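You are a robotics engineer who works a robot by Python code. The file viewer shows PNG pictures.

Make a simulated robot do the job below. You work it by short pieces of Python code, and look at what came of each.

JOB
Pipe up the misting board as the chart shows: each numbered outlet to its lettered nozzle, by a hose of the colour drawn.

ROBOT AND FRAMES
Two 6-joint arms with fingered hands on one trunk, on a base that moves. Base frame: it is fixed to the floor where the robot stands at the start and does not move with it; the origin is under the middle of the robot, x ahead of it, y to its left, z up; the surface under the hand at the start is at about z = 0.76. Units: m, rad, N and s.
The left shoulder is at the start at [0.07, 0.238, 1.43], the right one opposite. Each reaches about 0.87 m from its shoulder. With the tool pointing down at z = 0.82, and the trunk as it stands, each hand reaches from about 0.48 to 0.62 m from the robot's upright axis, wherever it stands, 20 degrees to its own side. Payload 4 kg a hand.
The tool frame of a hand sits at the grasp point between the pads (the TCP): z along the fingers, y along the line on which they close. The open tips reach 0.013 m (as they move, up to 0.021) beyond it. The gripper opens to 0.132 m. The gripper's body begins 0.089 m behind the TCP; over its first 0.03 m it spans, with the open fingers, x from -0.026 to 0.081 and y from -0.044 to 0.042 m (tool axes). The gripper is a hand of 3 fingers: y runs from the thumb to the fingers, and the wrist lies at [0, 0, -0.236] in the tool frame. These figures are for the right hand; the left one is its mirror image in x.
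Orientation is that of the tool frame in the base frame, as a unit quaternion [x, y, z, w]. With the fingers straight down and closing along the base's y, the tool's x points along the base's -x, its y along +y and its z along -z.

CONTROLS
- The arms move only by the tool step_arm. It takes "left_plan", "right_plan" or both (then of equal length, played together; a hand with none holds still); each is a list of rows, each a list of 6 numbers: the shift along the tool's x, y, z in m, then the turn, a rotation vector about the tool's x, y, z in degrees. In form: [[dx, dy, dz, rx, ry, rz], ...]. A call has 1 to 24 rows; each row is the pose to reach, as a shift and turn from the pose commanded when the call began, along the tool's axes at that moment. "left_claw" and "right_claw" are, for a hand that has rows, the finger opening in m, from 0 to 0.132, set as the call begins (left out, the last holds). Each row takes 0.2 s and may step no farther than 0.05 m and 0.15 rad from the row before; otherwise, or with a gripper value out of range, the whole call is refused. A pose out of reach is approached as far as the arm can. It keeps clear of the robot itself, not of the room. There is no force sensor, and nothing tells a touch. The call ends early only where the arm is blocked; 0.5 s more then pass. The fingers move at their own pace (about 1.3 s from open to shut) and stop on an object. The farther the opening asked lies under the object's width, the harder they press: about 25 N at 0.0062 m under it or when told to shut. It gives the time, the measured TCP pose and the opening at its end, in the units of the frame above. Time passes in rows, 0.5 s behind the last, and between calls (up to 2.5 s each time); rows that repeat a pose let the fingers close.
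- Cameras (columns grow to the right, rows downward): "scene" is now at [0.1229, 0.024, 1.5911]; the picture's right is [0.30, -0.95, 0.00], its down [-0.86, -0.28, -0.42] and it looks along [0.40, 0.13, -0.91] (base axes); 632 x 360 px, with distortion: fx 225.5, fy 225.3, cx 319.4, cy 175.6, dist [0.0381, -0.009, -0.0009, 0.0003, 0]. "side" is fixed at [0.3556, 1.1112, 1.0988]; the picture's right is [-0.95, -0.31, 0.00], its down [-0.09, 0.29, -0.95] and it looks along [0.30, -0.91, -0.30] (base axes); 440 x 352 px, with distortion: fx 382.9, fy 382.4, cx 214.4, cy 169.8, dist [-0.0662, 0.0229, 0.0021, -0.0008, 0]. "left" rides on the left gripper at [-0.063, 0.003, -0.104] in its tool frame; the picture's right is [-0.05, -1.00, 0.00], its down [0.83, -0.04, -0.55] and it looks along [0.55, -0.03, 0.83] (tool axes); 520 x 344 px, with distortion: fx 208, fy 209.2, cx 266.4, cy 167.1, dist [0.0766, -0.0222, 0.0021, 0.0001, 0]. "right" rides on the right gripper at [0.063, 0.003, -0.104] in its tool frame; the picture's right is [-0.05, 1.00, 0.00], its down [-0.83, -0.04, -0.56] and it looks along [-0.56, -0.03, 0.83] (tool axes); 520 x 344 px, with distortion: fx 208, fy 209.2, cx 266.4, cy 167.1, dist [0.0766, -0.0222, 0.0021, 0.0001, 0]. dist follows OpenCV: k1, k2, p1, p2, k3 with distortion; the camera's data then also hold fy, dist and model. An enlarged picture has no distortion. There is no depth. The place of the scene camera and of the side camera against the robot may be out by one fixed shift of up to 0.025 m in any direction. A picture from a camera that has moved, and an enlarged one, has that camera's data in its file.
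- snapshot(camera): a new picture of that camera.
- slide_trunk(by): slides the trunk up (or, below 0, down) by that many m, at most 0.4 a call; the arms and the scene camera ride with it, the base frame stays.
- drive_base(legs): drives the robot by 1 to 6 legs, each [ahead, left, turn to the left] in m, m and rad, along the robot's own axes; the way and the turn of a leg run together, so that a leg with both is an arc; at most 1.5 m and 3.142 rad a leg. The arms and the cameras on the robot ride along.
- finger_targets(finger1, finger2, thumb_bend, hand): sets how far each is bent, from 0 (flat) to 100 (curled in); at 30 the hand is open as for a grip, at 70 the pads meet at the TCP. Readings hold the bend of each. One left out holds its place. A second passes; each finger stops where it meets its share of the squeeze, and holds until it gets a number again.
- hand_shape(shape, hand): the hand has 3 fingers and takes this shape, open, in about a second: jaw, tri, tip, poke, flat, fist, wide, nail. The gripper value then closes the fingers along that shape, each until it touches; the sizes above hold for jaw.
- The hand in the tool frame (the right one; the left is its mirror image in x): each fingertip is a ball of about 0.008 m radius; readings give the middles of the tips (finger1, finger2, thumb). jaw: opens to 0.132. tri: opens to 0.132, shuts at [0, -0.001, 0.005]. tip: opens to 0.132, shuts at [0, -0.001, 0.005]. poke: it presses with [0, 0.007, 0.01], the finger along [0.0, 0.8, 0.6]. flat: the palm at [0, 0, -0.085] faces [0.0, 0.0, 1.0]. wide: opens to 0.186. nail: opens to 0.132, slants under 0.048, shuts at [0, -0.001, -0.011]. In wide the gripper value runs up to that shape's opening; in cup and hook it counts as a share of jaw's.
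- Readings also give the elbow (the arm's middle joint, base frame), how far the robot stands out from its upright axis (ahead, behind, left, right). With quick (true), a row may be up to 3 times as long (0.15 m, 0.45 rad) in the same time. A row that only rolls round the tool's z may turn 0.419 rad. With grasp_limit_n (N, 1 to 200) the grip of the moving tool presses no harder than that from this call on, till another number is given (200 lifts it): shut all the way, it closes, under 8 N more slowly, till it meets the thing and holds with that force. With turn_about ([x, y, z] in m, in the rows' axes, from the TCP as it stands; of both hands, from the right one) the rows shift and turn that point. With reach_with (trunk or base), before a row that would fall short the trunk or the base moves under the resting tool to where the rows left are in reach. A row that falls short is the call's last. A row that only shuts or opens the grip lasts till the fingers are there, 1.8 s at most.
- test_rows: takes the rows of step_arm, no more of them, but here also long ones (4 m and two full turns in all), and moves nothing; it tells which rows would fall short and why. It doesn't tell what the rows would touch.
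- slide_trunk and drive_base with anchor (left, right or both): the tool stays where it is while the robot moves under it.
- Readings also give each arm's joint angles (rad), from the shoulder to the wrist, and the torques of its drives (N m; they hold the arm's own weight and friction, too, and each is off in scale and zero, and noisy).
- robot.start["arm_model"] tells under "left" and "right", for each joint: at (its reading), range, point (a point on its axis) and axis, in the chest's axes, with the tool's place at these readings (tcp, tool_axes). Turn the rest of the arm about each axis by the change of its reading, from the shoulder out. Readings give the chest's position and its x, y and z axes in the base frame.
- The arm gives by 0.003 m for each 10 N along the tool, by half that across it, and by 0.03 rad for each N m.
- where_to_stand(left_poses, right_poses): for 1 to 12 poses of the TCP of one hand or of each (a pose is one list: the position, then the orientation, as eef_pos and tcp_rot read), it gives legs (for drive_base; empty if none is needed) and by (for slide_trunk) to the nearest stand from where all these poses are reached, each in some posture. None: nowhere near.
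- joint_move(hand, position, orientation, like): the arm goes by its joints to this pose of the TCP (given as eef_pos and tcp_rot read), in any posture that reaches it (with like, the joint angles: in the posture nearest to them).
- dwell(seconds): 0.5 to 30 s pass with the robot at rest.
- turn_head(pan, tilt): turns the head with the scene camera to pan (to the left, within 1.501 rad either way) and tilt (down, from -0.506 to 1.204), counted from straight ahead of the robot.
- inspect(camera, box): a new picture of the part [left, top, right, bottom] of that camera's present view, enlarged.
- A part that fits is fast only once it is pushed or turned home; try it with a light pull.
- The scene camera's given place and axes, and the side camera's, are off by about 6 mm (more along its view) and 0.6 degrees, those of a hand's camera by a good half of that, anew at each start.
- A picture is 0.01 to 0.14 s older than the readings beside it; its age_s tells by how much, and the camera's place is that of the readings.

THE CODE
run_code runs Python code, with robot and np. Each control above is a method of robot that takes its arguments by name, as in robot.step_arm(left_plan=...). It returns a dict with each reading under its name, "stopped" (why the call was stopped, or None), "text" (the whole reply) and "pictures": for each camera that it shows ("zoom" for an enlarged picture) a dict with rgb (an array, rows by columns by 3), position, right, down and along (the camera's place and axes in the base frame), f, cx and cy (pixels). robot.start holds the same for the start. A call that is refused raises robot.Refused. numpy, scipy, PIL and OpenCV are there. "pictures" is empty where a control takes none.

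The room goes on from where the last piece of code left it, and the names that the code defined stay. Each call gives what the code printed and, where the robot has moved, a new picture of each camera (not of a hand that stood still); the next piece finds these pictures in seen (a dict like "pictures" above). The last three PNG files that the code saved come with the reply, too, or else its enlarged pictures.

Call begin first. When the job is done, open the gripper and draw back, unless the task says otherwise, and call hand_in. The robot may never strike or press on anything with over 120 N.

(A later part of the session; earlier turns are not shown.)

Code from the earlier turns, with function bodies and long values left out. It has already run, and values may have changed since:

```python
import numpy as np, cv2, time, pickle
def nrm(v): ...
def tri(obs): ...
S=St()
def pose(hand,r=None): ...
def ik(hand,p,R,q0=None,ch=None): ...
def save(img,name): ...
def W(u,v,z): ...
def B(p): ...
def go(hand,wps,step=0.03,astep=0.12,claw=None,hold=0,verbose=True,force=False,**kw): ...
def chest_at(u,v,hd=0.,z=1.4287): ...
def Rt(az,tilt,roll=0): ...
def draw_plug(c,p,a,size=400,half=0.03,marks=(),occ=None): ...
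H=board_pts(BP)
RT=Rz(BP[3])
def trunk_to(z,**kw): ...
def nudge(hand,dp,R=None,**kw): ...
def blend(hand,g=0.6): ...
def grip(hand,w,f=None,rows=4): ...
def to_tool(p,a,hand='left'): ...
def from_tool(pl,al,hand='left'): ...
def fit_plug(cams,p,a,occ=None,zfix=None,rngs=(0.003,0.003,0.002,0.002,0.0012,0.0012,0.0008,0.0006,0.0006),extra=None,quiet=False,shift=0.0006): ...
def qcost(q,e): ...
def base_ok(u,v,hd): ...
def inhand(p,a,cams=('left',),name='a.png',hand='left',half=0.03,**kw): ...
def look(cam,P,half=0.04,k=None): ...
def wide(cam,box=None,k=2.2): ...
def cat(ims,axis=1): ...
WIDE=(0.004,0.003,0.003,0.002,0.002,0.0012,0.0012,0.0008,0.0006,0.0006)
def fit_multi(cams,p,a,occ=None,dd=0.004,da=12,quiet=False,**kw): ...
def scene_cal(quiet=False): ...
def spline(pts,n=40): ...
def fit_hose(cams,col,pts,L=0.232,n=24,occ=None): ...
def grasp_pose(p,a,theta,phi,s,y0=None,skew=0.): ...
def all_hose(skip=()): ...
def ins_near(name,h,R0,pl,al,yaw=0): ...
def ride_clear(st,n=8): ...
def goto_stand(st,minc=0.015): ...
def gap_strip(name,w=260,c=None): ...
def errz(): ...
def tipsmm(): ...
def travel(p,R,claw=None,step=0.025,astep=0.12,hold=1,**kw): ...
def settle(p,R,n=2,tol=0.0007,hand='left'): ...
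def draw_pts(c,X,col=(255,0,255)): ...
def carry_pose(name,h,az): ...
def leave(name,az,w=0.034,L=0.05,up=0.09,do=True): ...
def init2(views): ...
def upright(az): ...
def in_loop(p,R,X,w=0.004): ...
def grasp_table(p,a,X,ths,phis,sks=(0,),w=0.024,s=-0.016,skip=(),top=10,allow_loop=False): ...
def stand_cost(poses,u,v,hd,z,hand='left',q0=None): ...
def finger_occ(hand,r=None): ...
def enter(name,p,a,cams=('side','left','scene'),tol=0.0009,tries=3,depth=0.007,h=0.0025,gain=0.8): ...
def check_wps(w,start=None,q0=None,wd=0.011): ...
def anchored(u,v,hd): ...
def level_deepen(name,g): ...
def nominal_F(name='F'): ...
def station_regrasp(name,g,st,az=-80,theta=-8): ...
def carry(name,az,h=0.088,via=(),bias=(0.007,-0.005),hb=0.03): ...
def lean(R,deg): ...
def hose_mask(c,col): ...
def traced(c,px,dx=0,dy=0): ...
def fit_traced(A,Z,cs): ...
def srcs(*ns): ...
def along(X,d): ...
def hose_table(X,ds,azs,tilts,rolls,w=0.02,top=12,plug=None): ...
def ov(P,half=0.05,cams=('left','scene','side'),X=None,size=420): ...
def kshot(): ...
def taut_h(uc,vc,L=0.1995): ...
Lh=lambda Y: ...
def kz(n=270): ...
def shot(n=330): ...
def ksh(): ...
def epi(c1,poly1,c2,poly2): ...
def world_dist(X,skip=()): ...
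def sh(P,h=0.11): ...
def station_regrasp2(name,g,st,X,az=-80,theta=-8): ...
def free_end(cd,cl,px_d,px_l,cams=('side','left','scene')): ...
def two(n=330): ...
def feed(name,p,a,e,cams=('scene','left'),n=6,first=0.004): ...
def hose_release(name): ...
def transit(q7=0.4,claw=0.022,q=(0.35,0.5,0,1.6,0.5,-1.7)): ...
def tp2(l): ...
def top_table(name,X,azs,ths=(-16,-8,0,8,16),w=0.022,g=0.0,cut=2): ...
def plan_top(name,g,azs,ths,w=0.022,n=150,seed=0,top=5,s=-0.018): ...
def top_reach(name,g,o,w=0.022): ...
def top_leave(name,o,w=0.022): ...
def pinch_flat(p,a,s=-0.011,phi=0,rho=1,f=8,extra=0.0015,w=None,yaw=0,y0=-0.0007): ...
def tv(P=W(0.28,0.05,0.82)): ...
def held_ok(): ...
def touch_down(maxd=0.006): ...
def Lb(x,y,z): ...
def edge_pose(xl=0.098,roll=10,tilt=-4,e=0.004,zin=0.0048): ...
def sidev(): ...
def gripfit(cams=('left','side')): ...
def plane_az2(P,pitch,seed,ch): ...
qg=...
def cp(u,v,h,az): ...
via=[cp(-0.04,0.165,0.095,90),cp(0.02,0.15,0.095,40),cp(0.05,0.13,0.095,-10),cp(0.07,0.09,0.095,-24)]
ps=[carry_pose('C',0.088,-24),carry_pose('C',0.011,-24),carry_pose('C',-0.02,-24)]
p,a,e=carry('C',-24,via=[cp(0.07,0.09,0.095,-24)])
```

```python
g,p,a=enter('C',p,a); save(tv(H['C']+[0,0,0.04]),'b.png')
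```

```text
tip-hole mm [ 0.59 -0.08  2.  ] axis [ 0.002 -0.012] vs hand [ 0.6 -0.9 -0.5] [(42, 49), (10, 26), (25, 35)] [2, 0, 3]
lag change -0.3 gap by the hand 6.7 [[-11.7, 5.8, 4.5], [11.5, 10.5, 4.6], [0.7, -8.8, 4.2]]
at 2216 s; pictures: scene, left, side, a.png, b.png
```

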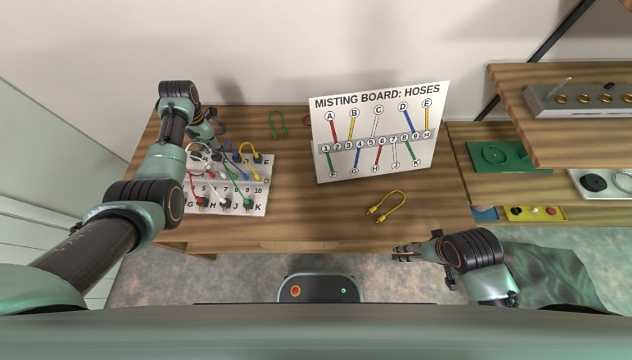

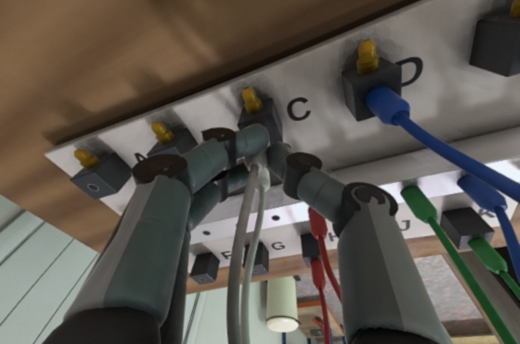

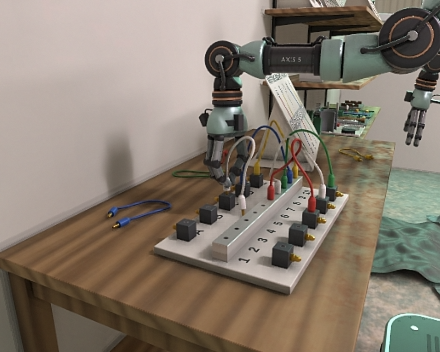

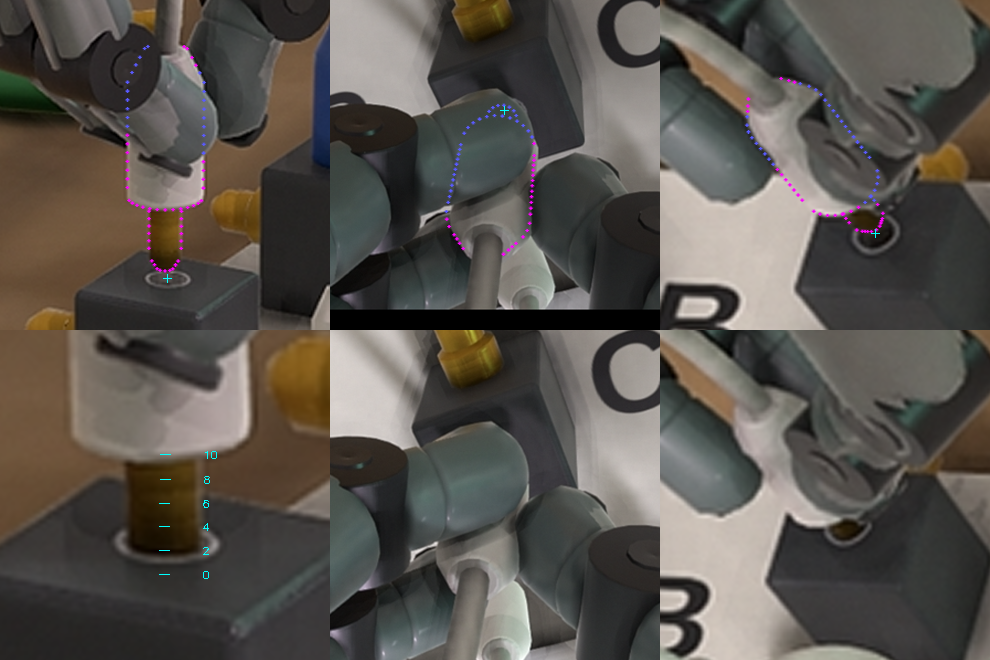

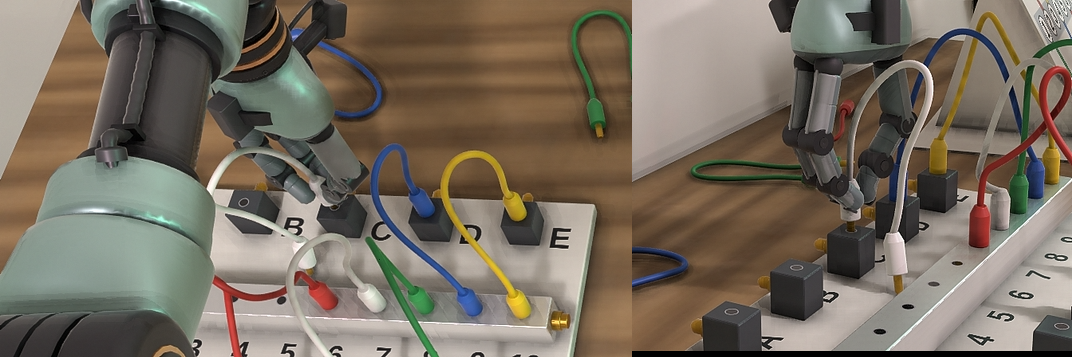

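```python
nudge('left',[0,0,-0.003],step=0.0015,hold=3,verbose=False); im=gap_strip('C',260); print(errz())
leave('C',-24)
im2=gap_strip('C',260)
Pv=W(0.035,0.04,0.85); cs=[look('side',Pv,0.09),look('scene',Pv,0.09),wide('left',k=1.3)]
save(cat([im,im2]),'b.png'); save(cat([c['rgb'] for c in cs]),'a.png')
```

```text
0.0017547699794708826
grip 0.0349 [59.0, 60.0, 60.0] [[-11.9, 26.0, 5.1], [11.6, 24.3, 5.0], [0.3, -26.2, 4.4]]
leave clear 24.1 hoses 13.3 qc 0.0
lag 0.0025360180125511907
lag 0.004309292285283014
at 2225 s; pictures: scene, left, side, b.png, a.png
```

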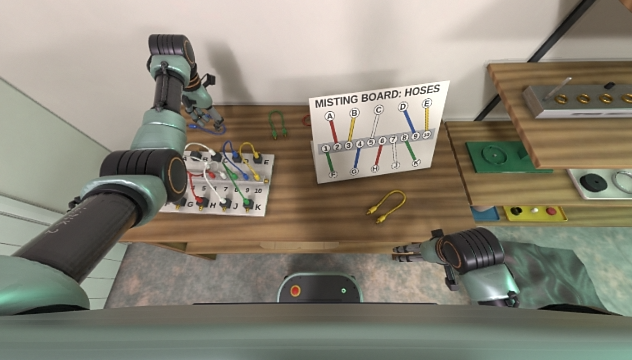

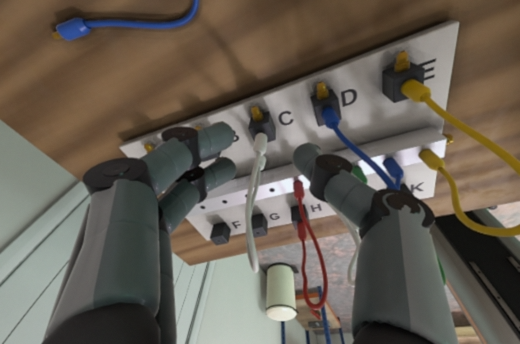

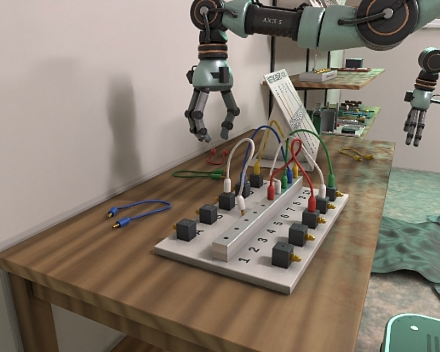

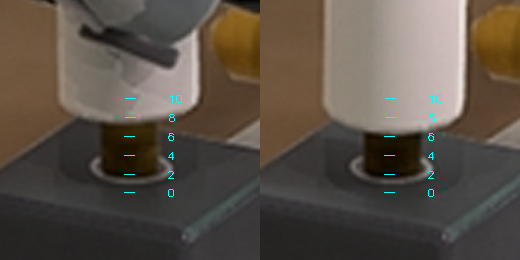

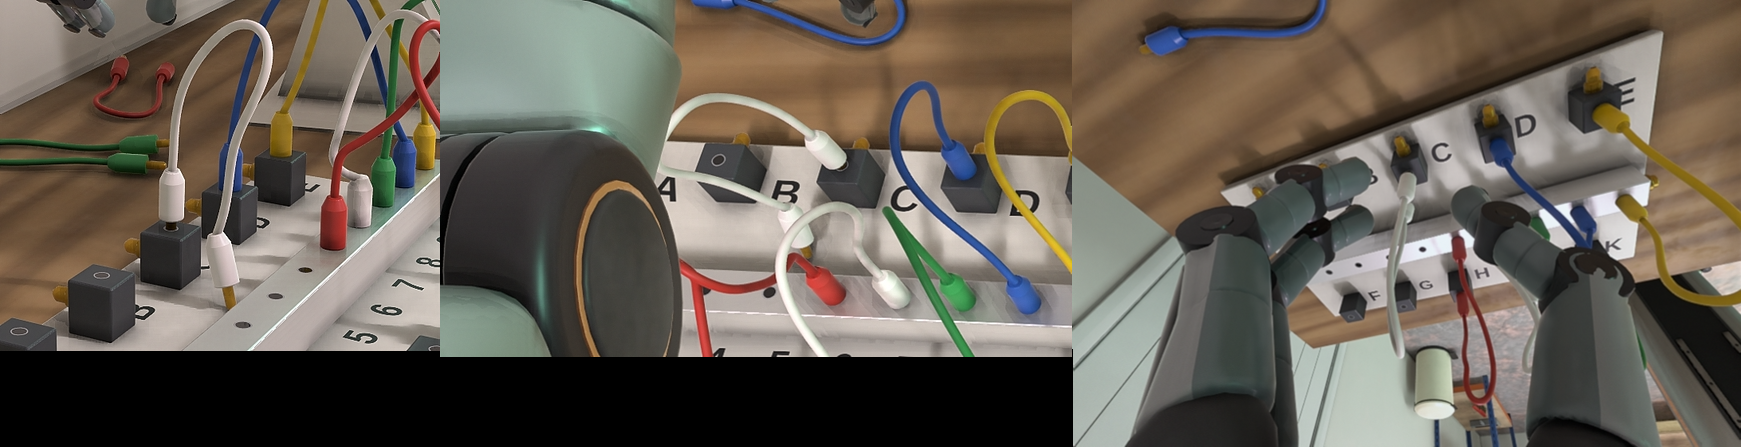

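```python
cS,cC,cL=cs
pf,af=init2([(cS,(231,310),(218,234)),(cC,(811-440,257),(790-440,208))])
HOSES.pop('cur',None); oc=finger_occ('left')
pf,af=fit_multi([look('side',pf,0.03),look('scene',pf,0.03)],pf,af,occ=oc,dd=0.002,da=8,shift=0.0008); print(B(pf+af*0.014))
im=cat([draw_plug(c_,pf,af,400,occ=oc) for c_ in S.fc])
tS=traced(cS,[(172,170),(173,120),(182,75),(205,40),(240,23),(263,38),(266,70),(250,115),(233,160),(222,205),(218,233)])
tL=traced(cL,[(1408,178),(1400,220),(1393,270),(1393,320),(1399,355),(1398,320),(1397,280),(1405,245),(1409,222)],dx=1072)
tC=traced(cC,[(813,136),(780,115),(745,102),(710,98),(680,112),(665,135),(658,160),(680,176),(730,184),(765,197),(789,208)],dx=440)
top=H['C']+[0,0,0.0063+0.028]; fr=pf-af*0.028
ap_,r2=tri([(cS,(248,24)),(cL,(1399-1072,355))]); print(B(ap_),r2)
X=fit_hose([tS,tL,tC],'white',[top,top+[0,0,0.045],ap_,(ap_+fr)/2+RT@np.array([-0.01,0,0]),fr],occ=[(np.zeros(3),0.001)]); HOSES['cur']=X
print(B(X[::6])); save(cat([draw_pts(c,X) for c in cs]),'a.png'); save(im,'b.png')
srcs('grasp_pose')
```

```text
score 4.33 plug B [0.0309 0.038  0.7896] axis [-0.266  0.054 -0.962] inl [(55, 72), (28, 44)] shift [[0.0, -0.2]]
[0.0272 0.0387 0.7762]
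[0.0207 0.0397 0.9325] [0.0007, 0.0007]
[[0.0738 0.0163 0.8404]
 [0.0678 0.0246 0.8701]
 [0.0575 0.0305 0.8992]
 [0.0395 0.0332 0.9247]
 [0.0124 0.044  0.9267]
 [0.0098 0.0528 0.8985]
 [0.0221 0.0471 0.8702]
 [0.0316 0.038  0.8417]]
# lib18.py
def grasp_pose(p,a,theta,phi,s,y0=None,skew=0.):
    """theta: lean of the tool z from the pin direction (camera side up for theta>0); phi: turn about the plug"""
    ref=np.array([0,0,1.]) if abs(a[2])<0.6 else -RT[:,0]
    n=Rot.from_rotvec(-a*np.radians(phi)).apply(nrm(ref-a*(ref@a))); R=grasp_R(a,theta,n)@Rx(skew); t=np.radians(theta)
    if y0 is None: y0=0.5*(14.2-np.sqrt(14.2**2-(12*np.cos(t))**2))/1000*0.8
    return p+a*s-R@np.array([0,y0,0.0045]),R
at 2225 s; pictures: a.png, b.png
```

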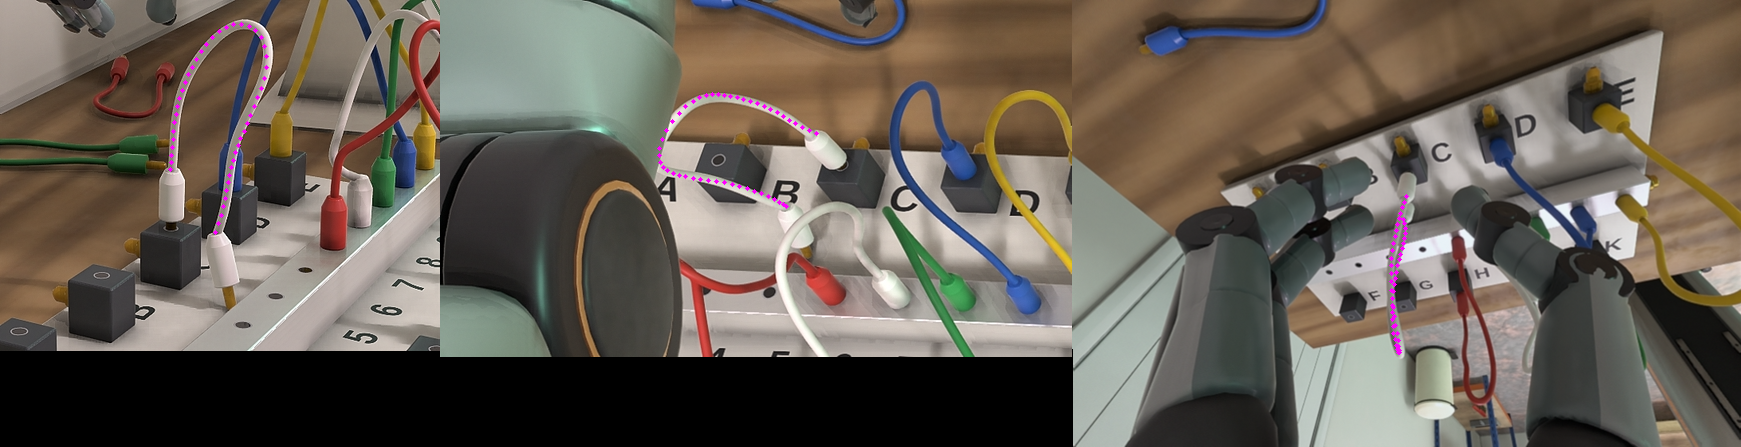

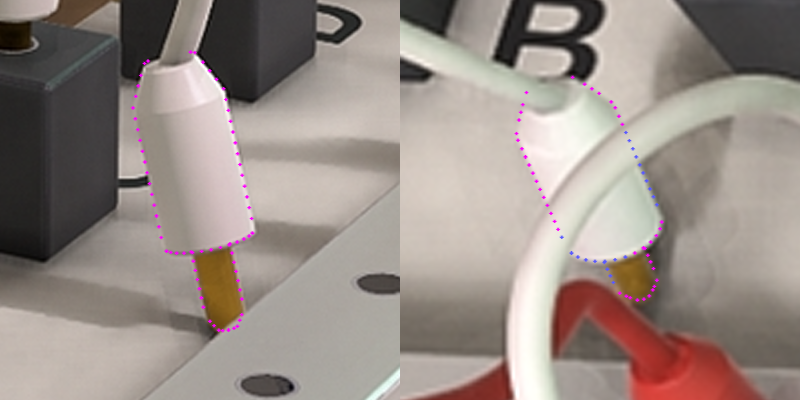

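```python
HOSES.pop('cur',None)
T=grasp_table(pf,af,X,ths=(-32,-24,-16,-8,0),phis=range(-160,-79,10),sks=(-10,0,10),top=0)
hp=all_hose()
for o in T[:14]:
    pg,Rg=o[7],o[8]; pl=Rg.T@(pf-pg); al=Rg.T@af; cam=-Rg[:,0]@RT; az=np.degrees(np.arctan2(cam[1],cam[0]))
    row=[]
    for az2 in (50,62,75):
        P5,R5=ins_near('5',-0.014,Rt(az2,o[4]),pl,al); row.append((az2,round(clearance(P5,R5,0.008)[0]*1000),round(hose_clear(P5,R5,hp,0.02)*1000)))
    print(o[4:7],'clear %.1f own %.1f others %.1f loop %d'%(o[1]*1000,o[2]*1000,min(o[3],0.099)*1000,o[9]),'cam az',round(az),row)
```

```text
(-32, -160, 0) clear 0.9 own -10.4 others -11.2 loop 0 cam az -163 [(50, -1, 21), (62, -1, 25), (75, -1, 22)]
(-32, -160, -10) clear 2.1 own -18.0 others -3.1 loop 0 cam az -163 [(50, 1, 23), (62, 1, 24), (75, 1, 21)]
(-32, -150, -10) clear 0.3 own -11.1 others -9.5 loop 0 cam az -154 [(50, 1, 23), (62, 1, 24), (75, 1, 21)]
(-24, -160, -10) clear 1.6 own -26.4 others -3.5 loop 1 cam az -162 [(50, 2, 22), (62, 2, 24), (75, 2, 21)]
(-16, -160, -10) clear 0.4 own -24.3 others 10.0 loop 2 cam az -161 [(50, 4, 21), (62, 4, 25), (75, 4, 21)]
at 2225 s; pictures: none, as the robot has not moved
```

```python
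T=grasp_table(pf,af,X,ths=(-32,-24,-16,-8,0,8),phis=range(30,111,10),sks=(-15,-8,0,8),top=0,w=0.022)
for o in T[:16]:
    pg,Rg=o[7],o[8]; pl=Rg.T@(pf-pg); al=Rg.T@af; cam=-Rg[:,0]@RT; az=np.degrees(np.arctan2(cam[1],cam[0]))
    row=[]
    for az2 in (50,62,75):
        P5,R5=ins_near('5',-0.014,Rt(az2,o[4]),pl,al); row.append((az2,round(clearance(P5,R5,0.008)[0]*1000),round(hose_clear(P5,R5,hp,0.02)*1000)))
    print(o[4:7],'clear %.1f own %.1f others %.1f loop %d'%(o[1]*1000,o[2]*1000,min(o[3],0.099)*1000,o[9]),'cam az',round(az),row)
```

```text
(8, 110, 0) clear 6.2 own -8.1 others 15.6 loop 0 cam az 108 [(50, 5, 4), (62, 4, -2), (75, 4, -2)]
(8, 110, 8) clear 5.7 own -8.8 others 7.6 loop 0 cam az 108 [(50, 3, -1), (62, 3, -4), (75, 3, -11)]
(8, 110, -8) clear 6.6 own -9.0 others 22.7 loop 0 cam az 108 [(50, 4, 6), (62, 4, 5), (75, 5, 7)]
(-32, 90, 0) clear 2.5 own -5.2 others 25.2 loop 0 cam az 99 [(50, -1, 21), (62, -1, 25), (75, -1, 22)]
(-32, 100, -8) clear 4.5 own -9.4 others 25.7 loop 0 cam az 108 [(50, 0, 23), (62, 0, 25), (75, 0, 21)]
(8, 110, -15) clear 7.0 own -11.3 others 27.4 loop 0 cam az 108 [(50, 2, 10), (62, 2, 10), (75, 2, 12)]
(-32, 100, -15) clear 4.0 own -9.7 others 28.9 loop 0 cam az 108 [(50, 2, 24), (62, 2, 23), (75, 2, 20)]
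(-32, 100, 0) clear 2.6 own -9.5 others 20.9 loop 0 cam az 108 [(50, -1, 21), (62, -1, 25), (75, -1, 22)]
(-32, 80, 8) clear 0.4 own -0.9 others 26.9 loop 0 cam az 90 [(50, -2, 20), (62, -2, 24), (75, -2, 24)]
(-16, 100, -8) clear 4.4 own -5.1 others 22.6 loop 1 cam az 104 [(50, 3, 21), (62, 3, 25), (75, 3, 21)]
(-16, 100, -15) clear 3.9 own -3.8 others 27.0 loop 1 cam az 104 [(50, 2, 22), (62, 2, 24), (75, 3, 20)]
(-24, 110, -8) clear 6.1 own -5.1 others 22.4 loop 1 cam az 115 [(50, 2, 22), (62, 2, 25), (75, 2, 21)]
(-32, 90, 8) clear 0.7 own -3.6 others 21.3 loop 0 cam az 99 [(50, -2, 20), (62, -2, 24), (75, -2, 24)]
(8, 100, -8) clear 2.1 own -10.0 others 19.5 loop 0 cam az 98 [(50, 4, 6), (62, 4, 5), (75, 5, 7)]
(-16, 100, 0) clear 5.0 own -7.1 others 16.4 loop 1 cam az 104 [(50, 2, 19), (62, 2, 24), (75, 2, 20)]
(8, 100, 0) clear 1.8 own -10.5 others 12.6 loop 0 cam az 98 [(50, 5, 4), (62, 4, -2), (75, 4, -2)]
at 2225 s; pictures: none, as the robot has not moved
```

```python
def arch(n1,n2,g1=0.0,g2=0.0,L=0.232,lean=0.0):
    A=H[n1]+[0,0,0.028+g1]; Bq=H[n2]+[0,0,0.028+g2]; d=Bq-A; side=nrm(np.cross([0,0,1.],d)); t=np.linspace(0,1,48)[:,None]
    lo,hi_=0.05,0.25
    for i in range(20):
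        h=(lo+hi_)/2; up=np.array([0,0,h])
        Y=(1-t)**3*A+3*(1-t)**2*t*(A+up)+3*(1-t)*t**2*(Bq+up)+t**3*Bq; Y=Y+side*lean*((Y[:,2:3]-A[2])/0.09)**2
        if np.linalg.norm(np.diff(Y,axis=0),axis=1).sum()>L: hi_=h
        else: lo=h
    return spline(Y,48)
Xp=arch('C','5',0.006,0); print(B(Xp[::8])); print(B(HOSES['9'][::6])); print(B(HOSES['6'][::4]))
top_table('5',Xp,azs=(45,60,75,90,105,120,135,150,165),ths=(-28,-22,-16,-8,0))
```

```text
[[ 0.0738  0.0163  0.8401]
 [ 0.0706  0.0171  0.8794]
 [ 0.0576  0.0205  0.9163]
 [ 0.026   0.0289  0.9333]
 [-0.0003  0.0359  0.9063]
 [-0.0109  0.0387  0.8686]]
[[ 0.0703 -0.0596  0.8341]
 [ 0.0672 -0.0647  0.8649]
 [ 0.0623 -0.0746  0.8943]
 [ 0.0498 -0.0809  0.9221]
 [ 0.0225 -0.078   0.9339]
 [ 0.     -0.0787  0.9135]
 [-0.0081 -0.0885  0.8849]
 [-0.0133 -0.1014  0.8568]]
[[-0.102   0.0244  0.8341]
 [-0.0982  0.0242  0.8535]
 [-0.0883  0.0249  0.8706]
 [-0.0751  0.0266  0.8853]
 [-0.0639  0.0271  0.9015]
 [-0.0643  0.0197  0.9194]
 [-0.0642  0.0011  0.9223]
 [-0.0569 -0.0107  0.909 ]
 [-0.0468 -0.007   0.8926]
 [-0.0368  0.0008  0.8774]
 [-0.0247  0.008   0.8635]
 [-0.0165  0.0099  0.8461]]
45 [(-28, 2, 4, 18, 1), (-22, 3, -6, 17, 1), (-16, 4, -15, 16, 1), (-8, 6, -20, 14, 0), (0, 8, -11, 12, 0)]
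60 [(-28, 2, 10, 23, 1), (-22, 3, 4, 22, 1), (-16, 4, -6, 22, 1), (-8, 6, -16, 20, 1), (0, 8, -14, 11, 0)]
75 [(-28, 2, 10, 23, 0), (-22, 3, 10, 23, 0), (-16, 4, 1, 21, 0), (-8, 6, -11, 12, 0), (0, 8, -16, 3, 0)]
90 [(-28, 4, 10, 18, 0), (-22, 4, 10, 16, 0), (-16, 5, 8, 11, 0), (-8, 7, -5, 5, 0), (0, 9, -15, 0, 0)]
105 [(-28, 5, 10, 12, 0), (-22, 6, 10, 8, 0), (-16, 7, 11, 4, 0), (-8, 8, 0, 2, 0), (0, 8, -12, 5, 0)]
120 [(-28, 5, 10, 4, 0), (-22, 6, 10, 1, 0), (-16, 6, 11, 1, 0), (-8, 6, 5, 4, 0), (0, 5, -8, -2, 0)]
135 [(-28, 4, 10, -3, 0), (-22, 3, 10, -1, 0), (-16, 2, 11, -1, 0), (-8, 1, 8, -5, 0), (0, 0, -3, -11, 0)]
150 [(-28, 1, 10, -7, 0), (-22, 0, 10, -9, 0), (-16, -1, 11, -9, 0), (-8, -3, 6, -10, 0), (0, -5, -2, -7, 0)]
165 [(-28, -1, 10, -10, 0), (-22, -2, 10, -11, 0), (-16, -2, 11, -12, 0), (-8, -3, 5, -9, 0), (0, -4, -6, -10, 0)]
at 2225 s; pictures: none, as the robot has not moved
```

```python
sp=hand_spheres(0.022)
for th in (-30,-24):
  for ph in (70,80,90,100):
    row=[]
    for sk in (-8,0,8,15):
        pg,Rg=grasp_pose(pf,af,th,ph,-0.0175,skew=sk); Xs=pg+sp[:,:3]@Rg.T; D=np.linalg.norm(Xs[:,None]-X[None,:-3],axis=2)-sp[:,3:4]-0.0025
        i,j=np.unravel_index(D.argmin(),D.shape); c,ic=clearance(pg,Rg,sp=sp)
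        row.append('sk%d c%.0f(%d) own%.0f(%d,%d) oth%.0f L%d'%(sk,c*1000,ic,D.min()*1000,i,j,hose_clear(pg,Rg,hp,sp=sp)*1000,sum(in_loop(pg,Rg,X))))
    cam=-Rg[:,0]@RT; print(th,ph,round(np.degrees(np.arctan2(cam[1],cam[0]))),row)
print(len(sp))
```

```text
-30 70 80 ['sk-8 c-7(34) own1(23,36) oth36 L0', 'sk0 c-5(33) own3(25,35) oth33 L0', 'sk8 c-3(33) own5(26,34) oth31 L0', 'sk15 c-1(32) own8(27,33) oth30 L0']
-30 80 89 ['sk-8 c-3(33) own-3(25,35) oth32 L0', 'sk0 c-2(33) own-2(26,34) oth29 L0', 'sk8 c0(33) own-0(27,33) oth26 L0', 'sk15 c0(47) own2(28,31) oth23 L0']
-30 90 98 ['sk-8 c1(33) own-9(25,35) oth28 L0', 'sk0 c2(47) own-8(26,34) oth25 L0', 'sk8 c2(47) own-6(27,32) oth21 L0', 'sk15 c-0(2) own-3(29,30) oth16 L0']
-30 100 108 ['sk-8 c4(47) own-10(25,35) oth25 L0', 'sk0 c5(2) own-11(27,32) oth21 L0', 'sk8 c1(2) own-11(28,31) oth14 L0', 'sk15 c-1(2) own-7(52,28) oth8 L0']
-24 70 78 ['sk-8 c-8(34) own-4(23,36) oth34 L0', 'sk0 c-6(33) own-3(25,35) oth32 L0', 'sk8 c-4(33) own-1(26,34) oth30 L0', 'sk15 c-1(32) own2(27,33) oth28 L0']
-24 80 87 ['sk-8 c-4(33) own-9(25,35) oth30 L0', 'sk0 c-2(33) own-9(26,34) oth27 L0', 'sk8 c-1(33) own-7(27,32) oth24 L0', 'sk15 c0(47) own-5(28,31) oth22 L0']
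-24 90 97 ['sk-8 c0(33) own-13(25,35) oth27 L1', 'sk0 c2(33) own-12(26,34) oth23 L1', 'sk8 c2(47) own-12(28,31) oth18 L1', 'sk15 c1(2) own-10(29,30) oth14 L0']
-24 100 106 ['sk-8 c5(32) own-6(25,35) oth24 L1', 'sk0 c5(47) own-7(27,33) oth19 L1', 'sk8 c3(2) own-8(29,29) oth13 L1', 'sk15 c-0(2) own-15(52,27) oth6 L1']
63
at 2225 s; pictures: none, as the robot has not moved
```

```python
th,ph,sk=-28,85,4
pg,Rg=grasp_pose(pf,af,th,ph,-0.018,skew=sk); print(clearance(pg,Rg,0.02),hose_clear(pg,Rg,X[:-3],0.02),in_loop(pg,Rg,X))
pl=Rg.T@(pf-pg); al=Rg.T@af; P5,R5=ins_near('5',-0.014,Rt(80,th),pl,al)
for st in [(-0.508,-0.365,0,1.34),(-0.50,-0.43,0,1.34),(-0.50,-0.43,0,1.31),(-0.49,-0.43,0,1.30),(-0.50,-0.48,0,1.30),(-0.5,-0.2,0,1.34),(-0.5,-0.1,0,1.34)]:
    ch=chest_at(*st)
    for q7 in (2.6,-2.6):
        q=[0.4,0.6,0,1.1,0.5,-1.5,q7]; row=[]
        for P_,R_ in [(pg-Rg[:,2]*0.09,Rg),(pg,Rg),(P5+[0,0,0.04],R5),(P5,R5)]:
            q,e,m=ik('left',P_,R_,q,ch); row.append(round(qcost(q,e),1))
            if len(row)==2: qg=q
        if max(row)<10: print(st,q7,row,np.round(qg,2),np.round(q,2))
```

```text
(np.float64(0.0011289551827753617), 33) -0.006070032003533812 [0, 0, 0]
(-0.5, -0.43, 0, 1.31) 2.6 [np.float64(9.5), np.float64(8.6), np.float64(9.7), np.float64(6.4)] [ 0.94  0.51  0.    0.19  0.57 -1.54  2.56] [ 0.97  0.6   0.    0.03  0.72 -1.54  2.17]
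(-0.5, -0.2, 0, 1.34) 2.6 [np.float64(3.0), np.float64(1.2), np.float64(1.6), np.float64(0.8)] [ 0.64  0.18  0.    0.74  0.55 -1.67  2.99] [ 0.25  0.28  0.    1.36  0.77 -1.67  2.93]
at 2225 s; pictures: none, as the robot has not moved
```

```python
out=[]
for th,ph,sk in [(-28,85,4),(-28,80,8),(-30,75,12)]:
  pg,Rg=grasp_pose(pf,af,th,ph,-0.018,skew=sk); pl=Rg.T@(pf-pg); al=Rg.T@af; P5,R5=ins_near('5',-0.014,Rt(76,th),pl,al)
  print((th,ph,sk),clearance(pg,Rg,0.02),hose_clear(pg,Rg,X[:-3],0.02),clearance(P5,R5,0.008),hose_clear(P5,R5,hp,0.02),hose_clear(P5,R5,Xp,0.02),in_loop(P5,R5,Xp))
  for u in (-0.48,-0.50):
   for v in (-0.22,-0.28,-0.34,-0.40):
    for hd in (-10,0,8):
     if not base_ok(u,v,hd): continue
     for z in (1.29,1.32):
      ch=chest_at(u,v,hd,z); q=[0.4,0.6,0,1.1,0.5,-1.5,2.6]; row=[]
      for P_,R_ in [(pg,Rg),(pg-Rg[:,2]*0.09,Rg),(P5+[0,0,0.04],R5),(P5,R5)]:
        q,e,m=ik('left',P_,R_,q,ch); row.append(round(float(qcost(q,e)),1))
        if len(row)==1: qg=q
        if row[-1]>3: break
      if max(row)<3: out.append((sum(row),(th,ph,sk),(u,v,hd,z),row,np.round(qg,2).tolist(),np.round(q,2).tolist()))
for o in sorted(out,key=lambda o:o[0])[:12]: print(o[1:])
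```

```text
(-28, 85, 4) (np.float64(0.0011289551827753617), 33) -0.006070032003533812 (np.float64(0.0010555747553924145), 14) 0.021808821834807857 0.009575187959713292 [0, 0, 0]
(-28, 80, 8) (np.float64(0.00038519926260438715), 33) -0.0028903799213613793 (np.float64(0.000450883295793676), 14) 0.022372484283788813 0.009997070021554732 [0, 0, 0]
(-30, 75, 12) (np.float64(0.0002786426247273696), 33) 0.0033991133266394577 (np.float64(-0.0004384478207275543), 14) 0.022944071775792173 0.009376928168116009 [0, 0, 0]
((-28, 80, 8), (-0.48, -0.4, -10, 1.32), [0.0, 0.0, 0.0, 0.0], [0.54, 0.71, 0.0, 0.56, 0.94, -1.66, 2.61], [-0.04, 0.96, 0.0, 1.14, 1.52, -1.43, 2.57])
((-30, 75, 12), (-0.48, -0.28, 8, 1.32), [0.0, 0.0, 0.0, 0.0], [0.76, 0.19, 0.0, 0.57, 0.57, -1.66, 2.68], [0.35, 0.32, 0.0, 1.24, 0.86, -1.7, 2.66])
((-30, 75, 12), (-0.48, -0.34, -10, 1.32), [0.0, 0.0, 0.0, 0.0], [0.36, 0.68, 0.0, 0.87, 1.09, -1.67, 2.74], [-0.13, 0.94, 0.0, 1.33, 1.56, -1.33, 2.67])
((-30, 75, 12), (-0.48, -0.34, 0, 1.32), [0.0, 0.0, 0.0, 0.0], [0.67, 0.44, 0.0, 0.61, 0.76, -1.69, 2.63], [0.22, 0.63, 0.0, 1.22, 1.17, -1.59, 2.63])
((-30, 75, 12), (-0.5, -0.22, 8, 1.32), [0.0, 0.0, 0.0, 0.0], [0.79, 0.09, 0.0, 0.54, 0.51, -1.61, 2.76], [0.37, 0.18, 0.0, 1.26, 0.73, -1.7, 2.71])
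((-30, 75, 12), (-0.5, -0.28, 8, 1.29), [0.0, 0.0, 0.0, 0.0], [0.85, 0.18, 0.0, 0.52, 0.55, -1.69, 2.7], [0.42, 0.31, 0.0, 1.24, 0.85, -1.76, 2.69])
((-30, 75, 12), (-0.5, -0.34, -10, 1.32), [0.0, 0.0, 0.0, 0.0], [0.49, 0.65, 0.0, 0.72, 1.0, -1.67, 2.68], [-0.03, 0.88, 0.0, 1.25, 1.48, -1.39, 2.65])
((-28, 85, 4), (-0.48, -0.34, 0, 1.32), [0.0, 0.1, 0.0, 0.0], [0.72, 0.41, 0.0, 0.56, 0.65, -1.7, 2.77], [0.29, 0.58, 0.0, 1.19, 1.02, -1.7, 2.7])
((-28, 85, 4), (-0.48, -0.4, -10, 1.32), [0.0, 0.1, 0.0, 0.0], [0.6, 0.7, 0.0, 0.49, 0.88, -1.67, 2.66], [0.03, 0.93, 0.0, 1.11, 1.44, -1.51, 2.6])
((-28, 80, 8), (-0.48, -0.28, 8, 1.32), [0.0, 0.1, 0.0, 0.0], [0.77, 0.17, 0.0, 0.57, 0.5, -1.67, 2.77], [0.37, 0.29, 0.0, 1.25, 0.77, -1.74, 2.69])
((-28, 80, 8), (-0.48, -0.34, 0, 1.32), [0.0, 0.1, 0.0, 0.0], [0.67, 0.43, 0.0, 0.64, 0.7, -1.7, 2.72], [0.24, 0.61, 0.0, 1.23, 1.08, -1.64, 2.68])
((-28, 80, 8), (-0.5, -0.34, -10, 1.32), [0.0, 0.0, 0.1, 0.0], [0.49, 0.63, 0.0, 0.74, 0.94, -1.68, 2.77], [0.0, 0.86, 0.0, 1.27, 1.4, -1.44, 2.73])
at 2225 s; pictures: none, as the robot has not moved
```

```python
th,ph,sk=-28,82,6
pg,Rg=grasp_pose(pf,af,th,ph,-0.018,skew=sk); HOSES['cur']=X
nudge('left',[0,0,0.04],step=0.02,verbose=False)
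goto_stand((-0.485,-0.34,0,1.32))
pa=pg-Rg[:,2]*0.05+RT@np.array([0,0.035,0.0])
print(hose_clear(pa,Rg,X,0.02),[round(hose_clear(pg-Rg[:,2]*b,Rg,X[:-3],0.02)*1000) for b in (0,0.01,0.02,0.03,0.04,0.05)])
travel(pa+[0,0,0.03],Rg,claw=0.02); go('left',(pa,Rg),step=0.015,hold=2); scene_cal(quiet=True)
oc=finger_occ('left'); cs=[look(k,pf-af*0.008,0.035) for k in ('side','scene','left')]
HOSES.pop('cur'); oc=finger_occ('left'); pf,af=fit_plug(cs,pf,af,occ=oc,rngs=WIDE,shift=0.0008); HOSES['cur']=X
save(cat([draw_plug(c_,pf,af,400,occ=oc) for c_ in S.fc]),'a.png'); save(tv(W(0.035,0.04,0.85)),'b.png')
```

```text
base B [-0.4845 -0.3363] hd 0.32
chest z 1.3199
0.02860368849013805 [-4, -4, -3, -5, -6, -5]
route try 0 clear 59.9 hoses 22.0 qc 0.00 [ 0.88  0.5   0.    0.48  0.63 -1.81  2.68]
left B [0.0491 0.0957 0.8855] err mm [0.9 0.5 0.8] deg [ 0.03  0.03 -0.15] w 0.0205 q [ 0.85  0.5   0.    0.55  0.65 -1.83  2.7 ]
Traceback (most recent call last):
  File "code398", line 7, in <module>
    travel(pa+[0,0,0.03],Rg,claw=0.02); go('left',(pa,Rg),step=0.015,hold=2); scene_cal(quiet=True)
                                        ~~^^^^^^^^^^^^^^^^^^^^^^^^^^^^^^^^^^
MoveErr: left unreachable err 0.0027 margin 0.153 jump 0.21 q [ 1.0001  0.4751  0.      0.1877  0.5506 -1.6416  2.5687]
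at 2235 s; pictures: scene, right, left, side
```

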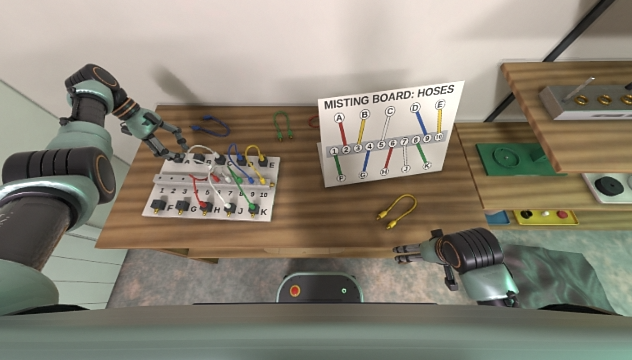

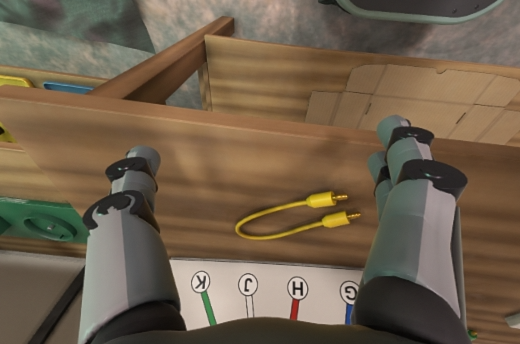

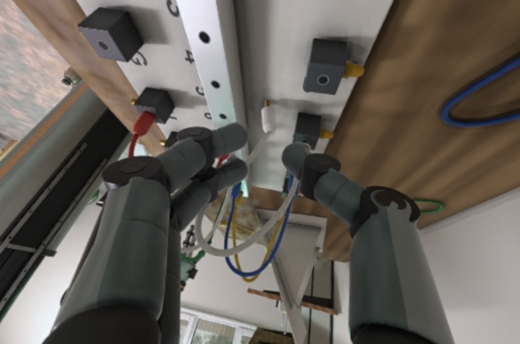

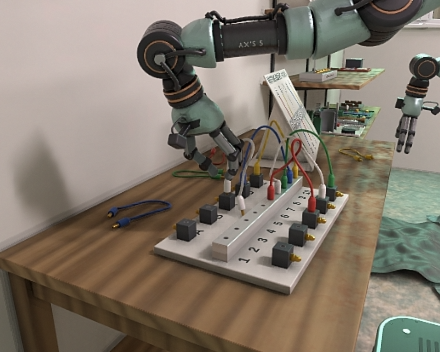

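```python
trunk_to(1.305); scene_cal(quiet=True)
HOSES.pop('cur'); oc=finger_occ('left'); cs=[look(k,pf-af*0.008,0.035) for k in ('side','scene','left')]
pf,af=fit_plug(cs,pf,af,occ=oc,rngs=WIDE,shift=0.0008); HOSES['cur']=X
save(cat([draw_plug(c_,pf,af,400,occ=oc) for c_ in S.fc]),'a.png')
pg,Rg=grasp_pose(pf,af,th,ph,-0.018,skew=sk); sp=hand_spheres(0.02)
PLS=np.array([pf+af*s for s in np.linspace(-0.024,0,7)])
def cl3(P):
    Xs=P+sp[:,:3]@Rg.T
    return min(hose_clear(P,Rg,X[:-3],sp=sp),0.02),clearance(P,Rg,sp=sp)[0],(np.linalg.norm(Xs[:,None]-PLS[None],axis=2)-sp[:,3:4]-0.007).min()
for b in (0,0.008,0.016,0.024,0.035,0.05):
    best=[]
    for dx in (0,-0.005,-0.01,-0.02,-0.03):
        for dy in (-0.008,-0.004,0,0.004):
            h_,c_,q_=cl3(pg+Rg@np.array([dx,dy,-b])); best.append((round(min(h_,c_+0.002,q_+0.001)*1000,1),dx,dy,round(h_*1000),round(c_*1000),round(q_*1000)))
    print(b,sorted(best,reverse=True)[:4])
save(draw_pts(wide('left',k=1.3),X),'b.png')
```

```text
chest z 1.3043
plug B [0.0309 0.0381 0.7896] axis [-0.267  0.061 -0.962] inl [(53, 72), (14, 40), (47, 68)] shift [[0.1, -0.1], [-0.1, -0.1]]
0 [(np.float64(2.4), -0.01, 0.004, 5, 0, 3), (np.float64(1.7), -0.01, 0, 4, 3, 1), (np.float64(1.7), -0.02, 0, 14, 0, 2), (np.float64(0.2), -0.005, 0.004, 0, 2, 1)]
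0.008 [(np.float64(5.8), -0.01, 0.004, 6, 6, 5), (np.float64(5.0), -0.02, 0, 14, 6, 4), (np.float64(4.8), -0.02, 0.004, 15, 3, 7), (np.float64(2.3), -0.01, 0, 5, 8, 1)]
0.016 [(np.float64(10.5), -0.02, 0.004, 14, 9, 10), (np.float64(8.0), -0.02, 0, 12, 10, 7), (np.float64(6.8), -0.01, 0.004, 7, 12, 8), (np.float64(5.2), -0.02, -0.004, 10, 10, 4)]
0.024 [(np.float64(13.3), -0.02, 0.004, 13, 13, 14), (np.float64(11.3), -0.02, 0, 11, 12, 12), (np.float64(9.9), -0.02, -0.004, 10, 11, 9), (np.float64(7.8), -0.02, -0.008, 9, 11, 7)]
0.035 [(np.float64(13.5), -0.02, 0.004, 13, 15, 22), (np.float64(12.5), -0.02, 0, 12, 14, 20), (np.float64(12.1), -0.02, -0.008, 12, 13, 16), (np.float64(11.9), -0.02, -0.004, 12, 14, 17)]
0.05 [(20.0, -0.03, 0.004, 20, 19, 37), (20.0, -0.03, 0, 20, 18, 35), (np.float64(19.7), -0.03, -0.004, 20, 18, 34), (np.float64(19.0), -0.03, -0.008, 20, 17, 33)]
at 2235 s; pictures: scene, right, left, side, a.png, b.png
```

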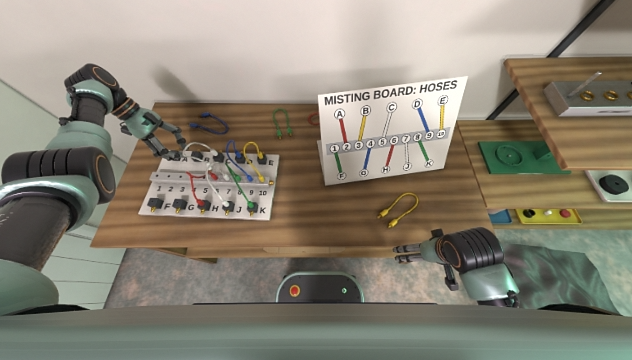

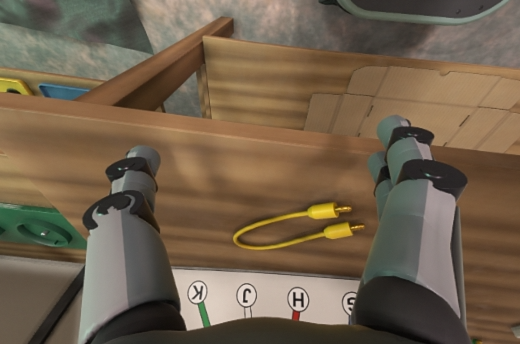

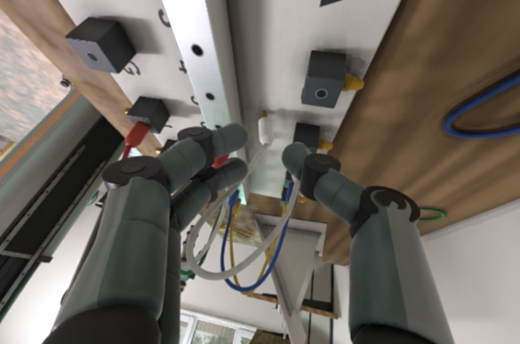

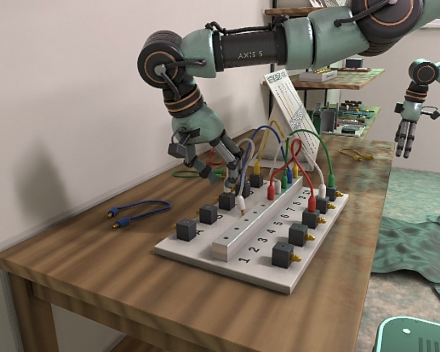

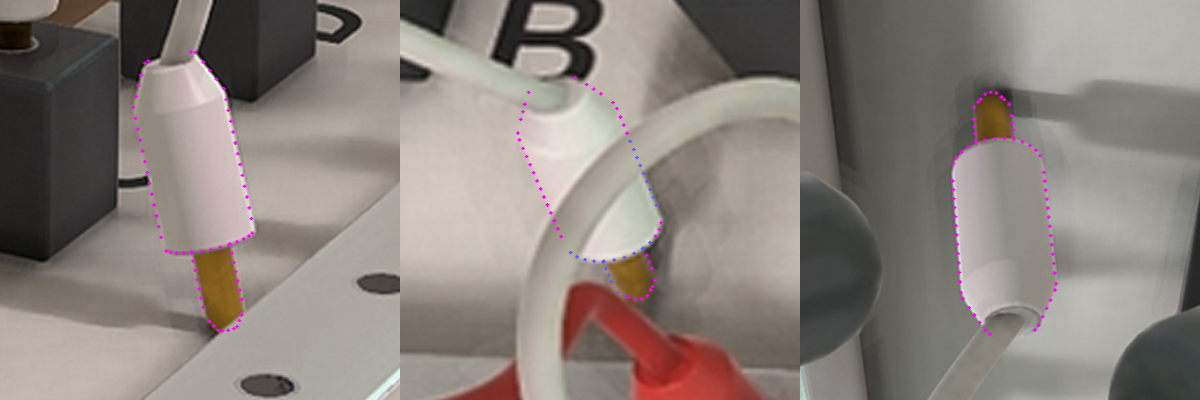

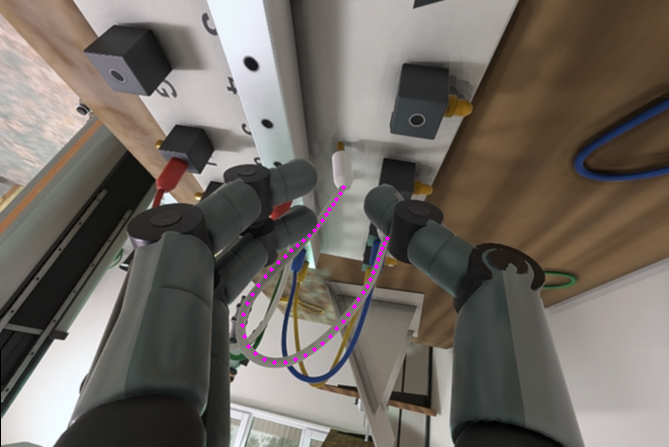

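```python
w=[(pg+Rg@np.array(o),Rg) for o in [(-0.022,0.002,-0.04),(-0.02,0.002,-0.016)]]
check_wps(w+[(pg,Rg)],wd=0.02)
go('left',w,step=0.01,hold=2,verbose=False); print(settle(*w[-1],n=1))
c0=S.cmd['left'][0]-w[-1][0]
go('left',[(pg+c0+Rg@np.array(o),Rg) for o in [(-0.01,0.002,-0.006),(-0.002,0.0005,-0.001)]],step=0.004,hold=3)
s=-0.018; y0=(Rg.T@(pf+af*s-pg))[1]; HOSES.pop('cur',None)
oc=finger_occ('left'); cs=[look(k,pf-af*0.008,0.035) for k in ('side','scene','left')]
p,a=fit_plug(cs,pf,af,occ=oc,rngs=WIDE,shift=0.0008); pl,al=to_tool(p,a); off=pl+al*s-[0,y0,0.0045]; print('off',np.round(off*1000,1),al,y0)
save(cat([draw_plug(c_,p,a,400,occ=oc) for c_ in S.fc]),'a.png')
```

```text
clear 0.5 hoses -4.7 qc 0.0 [ 0.71  0.41  0.    0.63  0.65 -1.74  2.77]
[ 0.6    -0.1934  0.1859]
left B [0.0393 0.0416 0.8107] err mm [1.2 0.6 0. ] deg [ 0.04 -0.06 -0.01] w 0.0205 q [ 0.71  0.41  0.    0.65  0.66 -1.74  2.77]
plug B [0.0309 0.0374 0.7895] axis [-0.267  0.102 -0.958] inl [(34, 52), (23, 31), (44, 66)] shift [[0.2, -0.3], [-0.1, -0.2]]
off [3.7 0.5 2.2] [-0.5046  0.097   0.8579] 0.0018984001068307968
at 2240 s; pictures: scene, left, side, a.png
```

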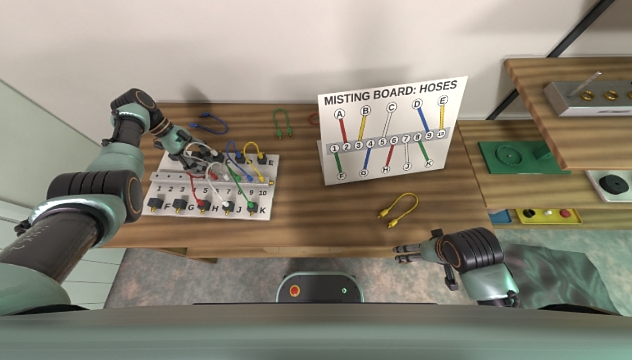

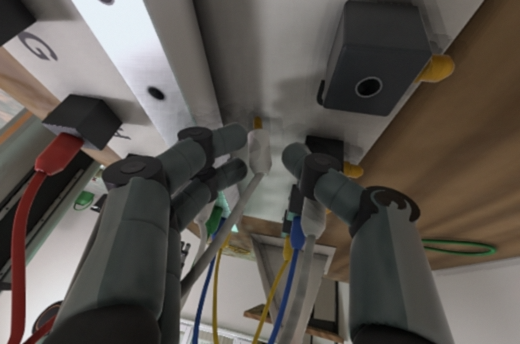

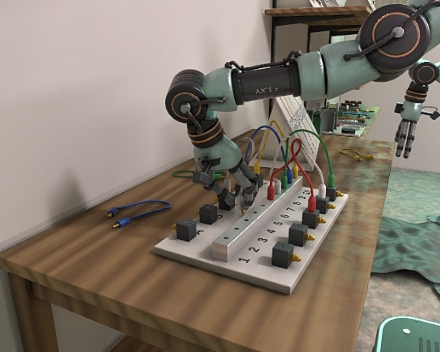

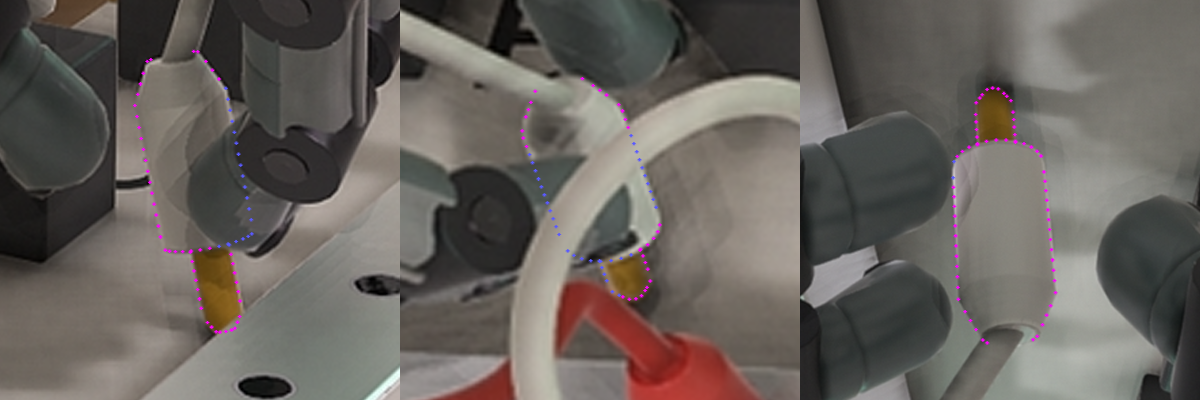

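```python
s=-0.017; off=pl+al*s-[0,y0,0.0045]
nudge('left',pose('left')[1]@off,step=0.002,hold=3)
oc=finger_occ('left'); cs=[look(k,p-a*0.008,0.035) for k in ('side','scene','left')]
p,a=fit_plug(cs,p,a,occ=oc,rngs=WIDE,shift=0.0008); pl,al=to_tool(p,a); off=pl+al*s-[0,y0,0.0045]; print('off',np.round(off*1000,1),al)
ims=[draw_plug(c_,p,a,330,occ=oc) for c_ in S.fc]
if np.linalg.norm(off)>0.0015 and np.linalg.norm(off)<0.004:
    nudge('left',pose('left')[1]@off*0.8,step=0.002,hold=3); pl=pl-off*0.6
if np.linalg.norm(off)<0.004:
    grip('left',0,f=7,rows=8); blend('left',0.5)
    nudge('left',[0,0,0.014],step=0.004,hold=2,verbose=False); print(tipsmm())
    p,a=from_tool(pl,al); p,a=inhand(p,a,cams=('side','scene','left'),name=None,rngs=WIDE)
    ims=[cat(ims),cat([draw_plug(c_,p,a,330,occ=finger_occ('left')) for c_ in S.fc])]; save(cat(ims,0),'a.png')
else: save(cat(ims),'a.png')
```

```text
left B [0.0368 0.0393 0.809 ] err mm [-0.2  2.5 -0.4] deg [0.12 0.06 0.12] w 0.0212 q [ 0.68  0.41  0.    0.69  0.66 -1.75  2.79]
plug B [0.0304 0.0363 0.7893] axis [-0.242  0.177 -0.954] inl [(44, 56), (21, 32), (43, 68)] shift [[0.0, -0.1], [-0.4, 0.5]]
off [ 3.9 -0.7  1.5] [-0.57    0.0763  0.8181]
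at 2241 s; pictures: scene, side, a.png
```

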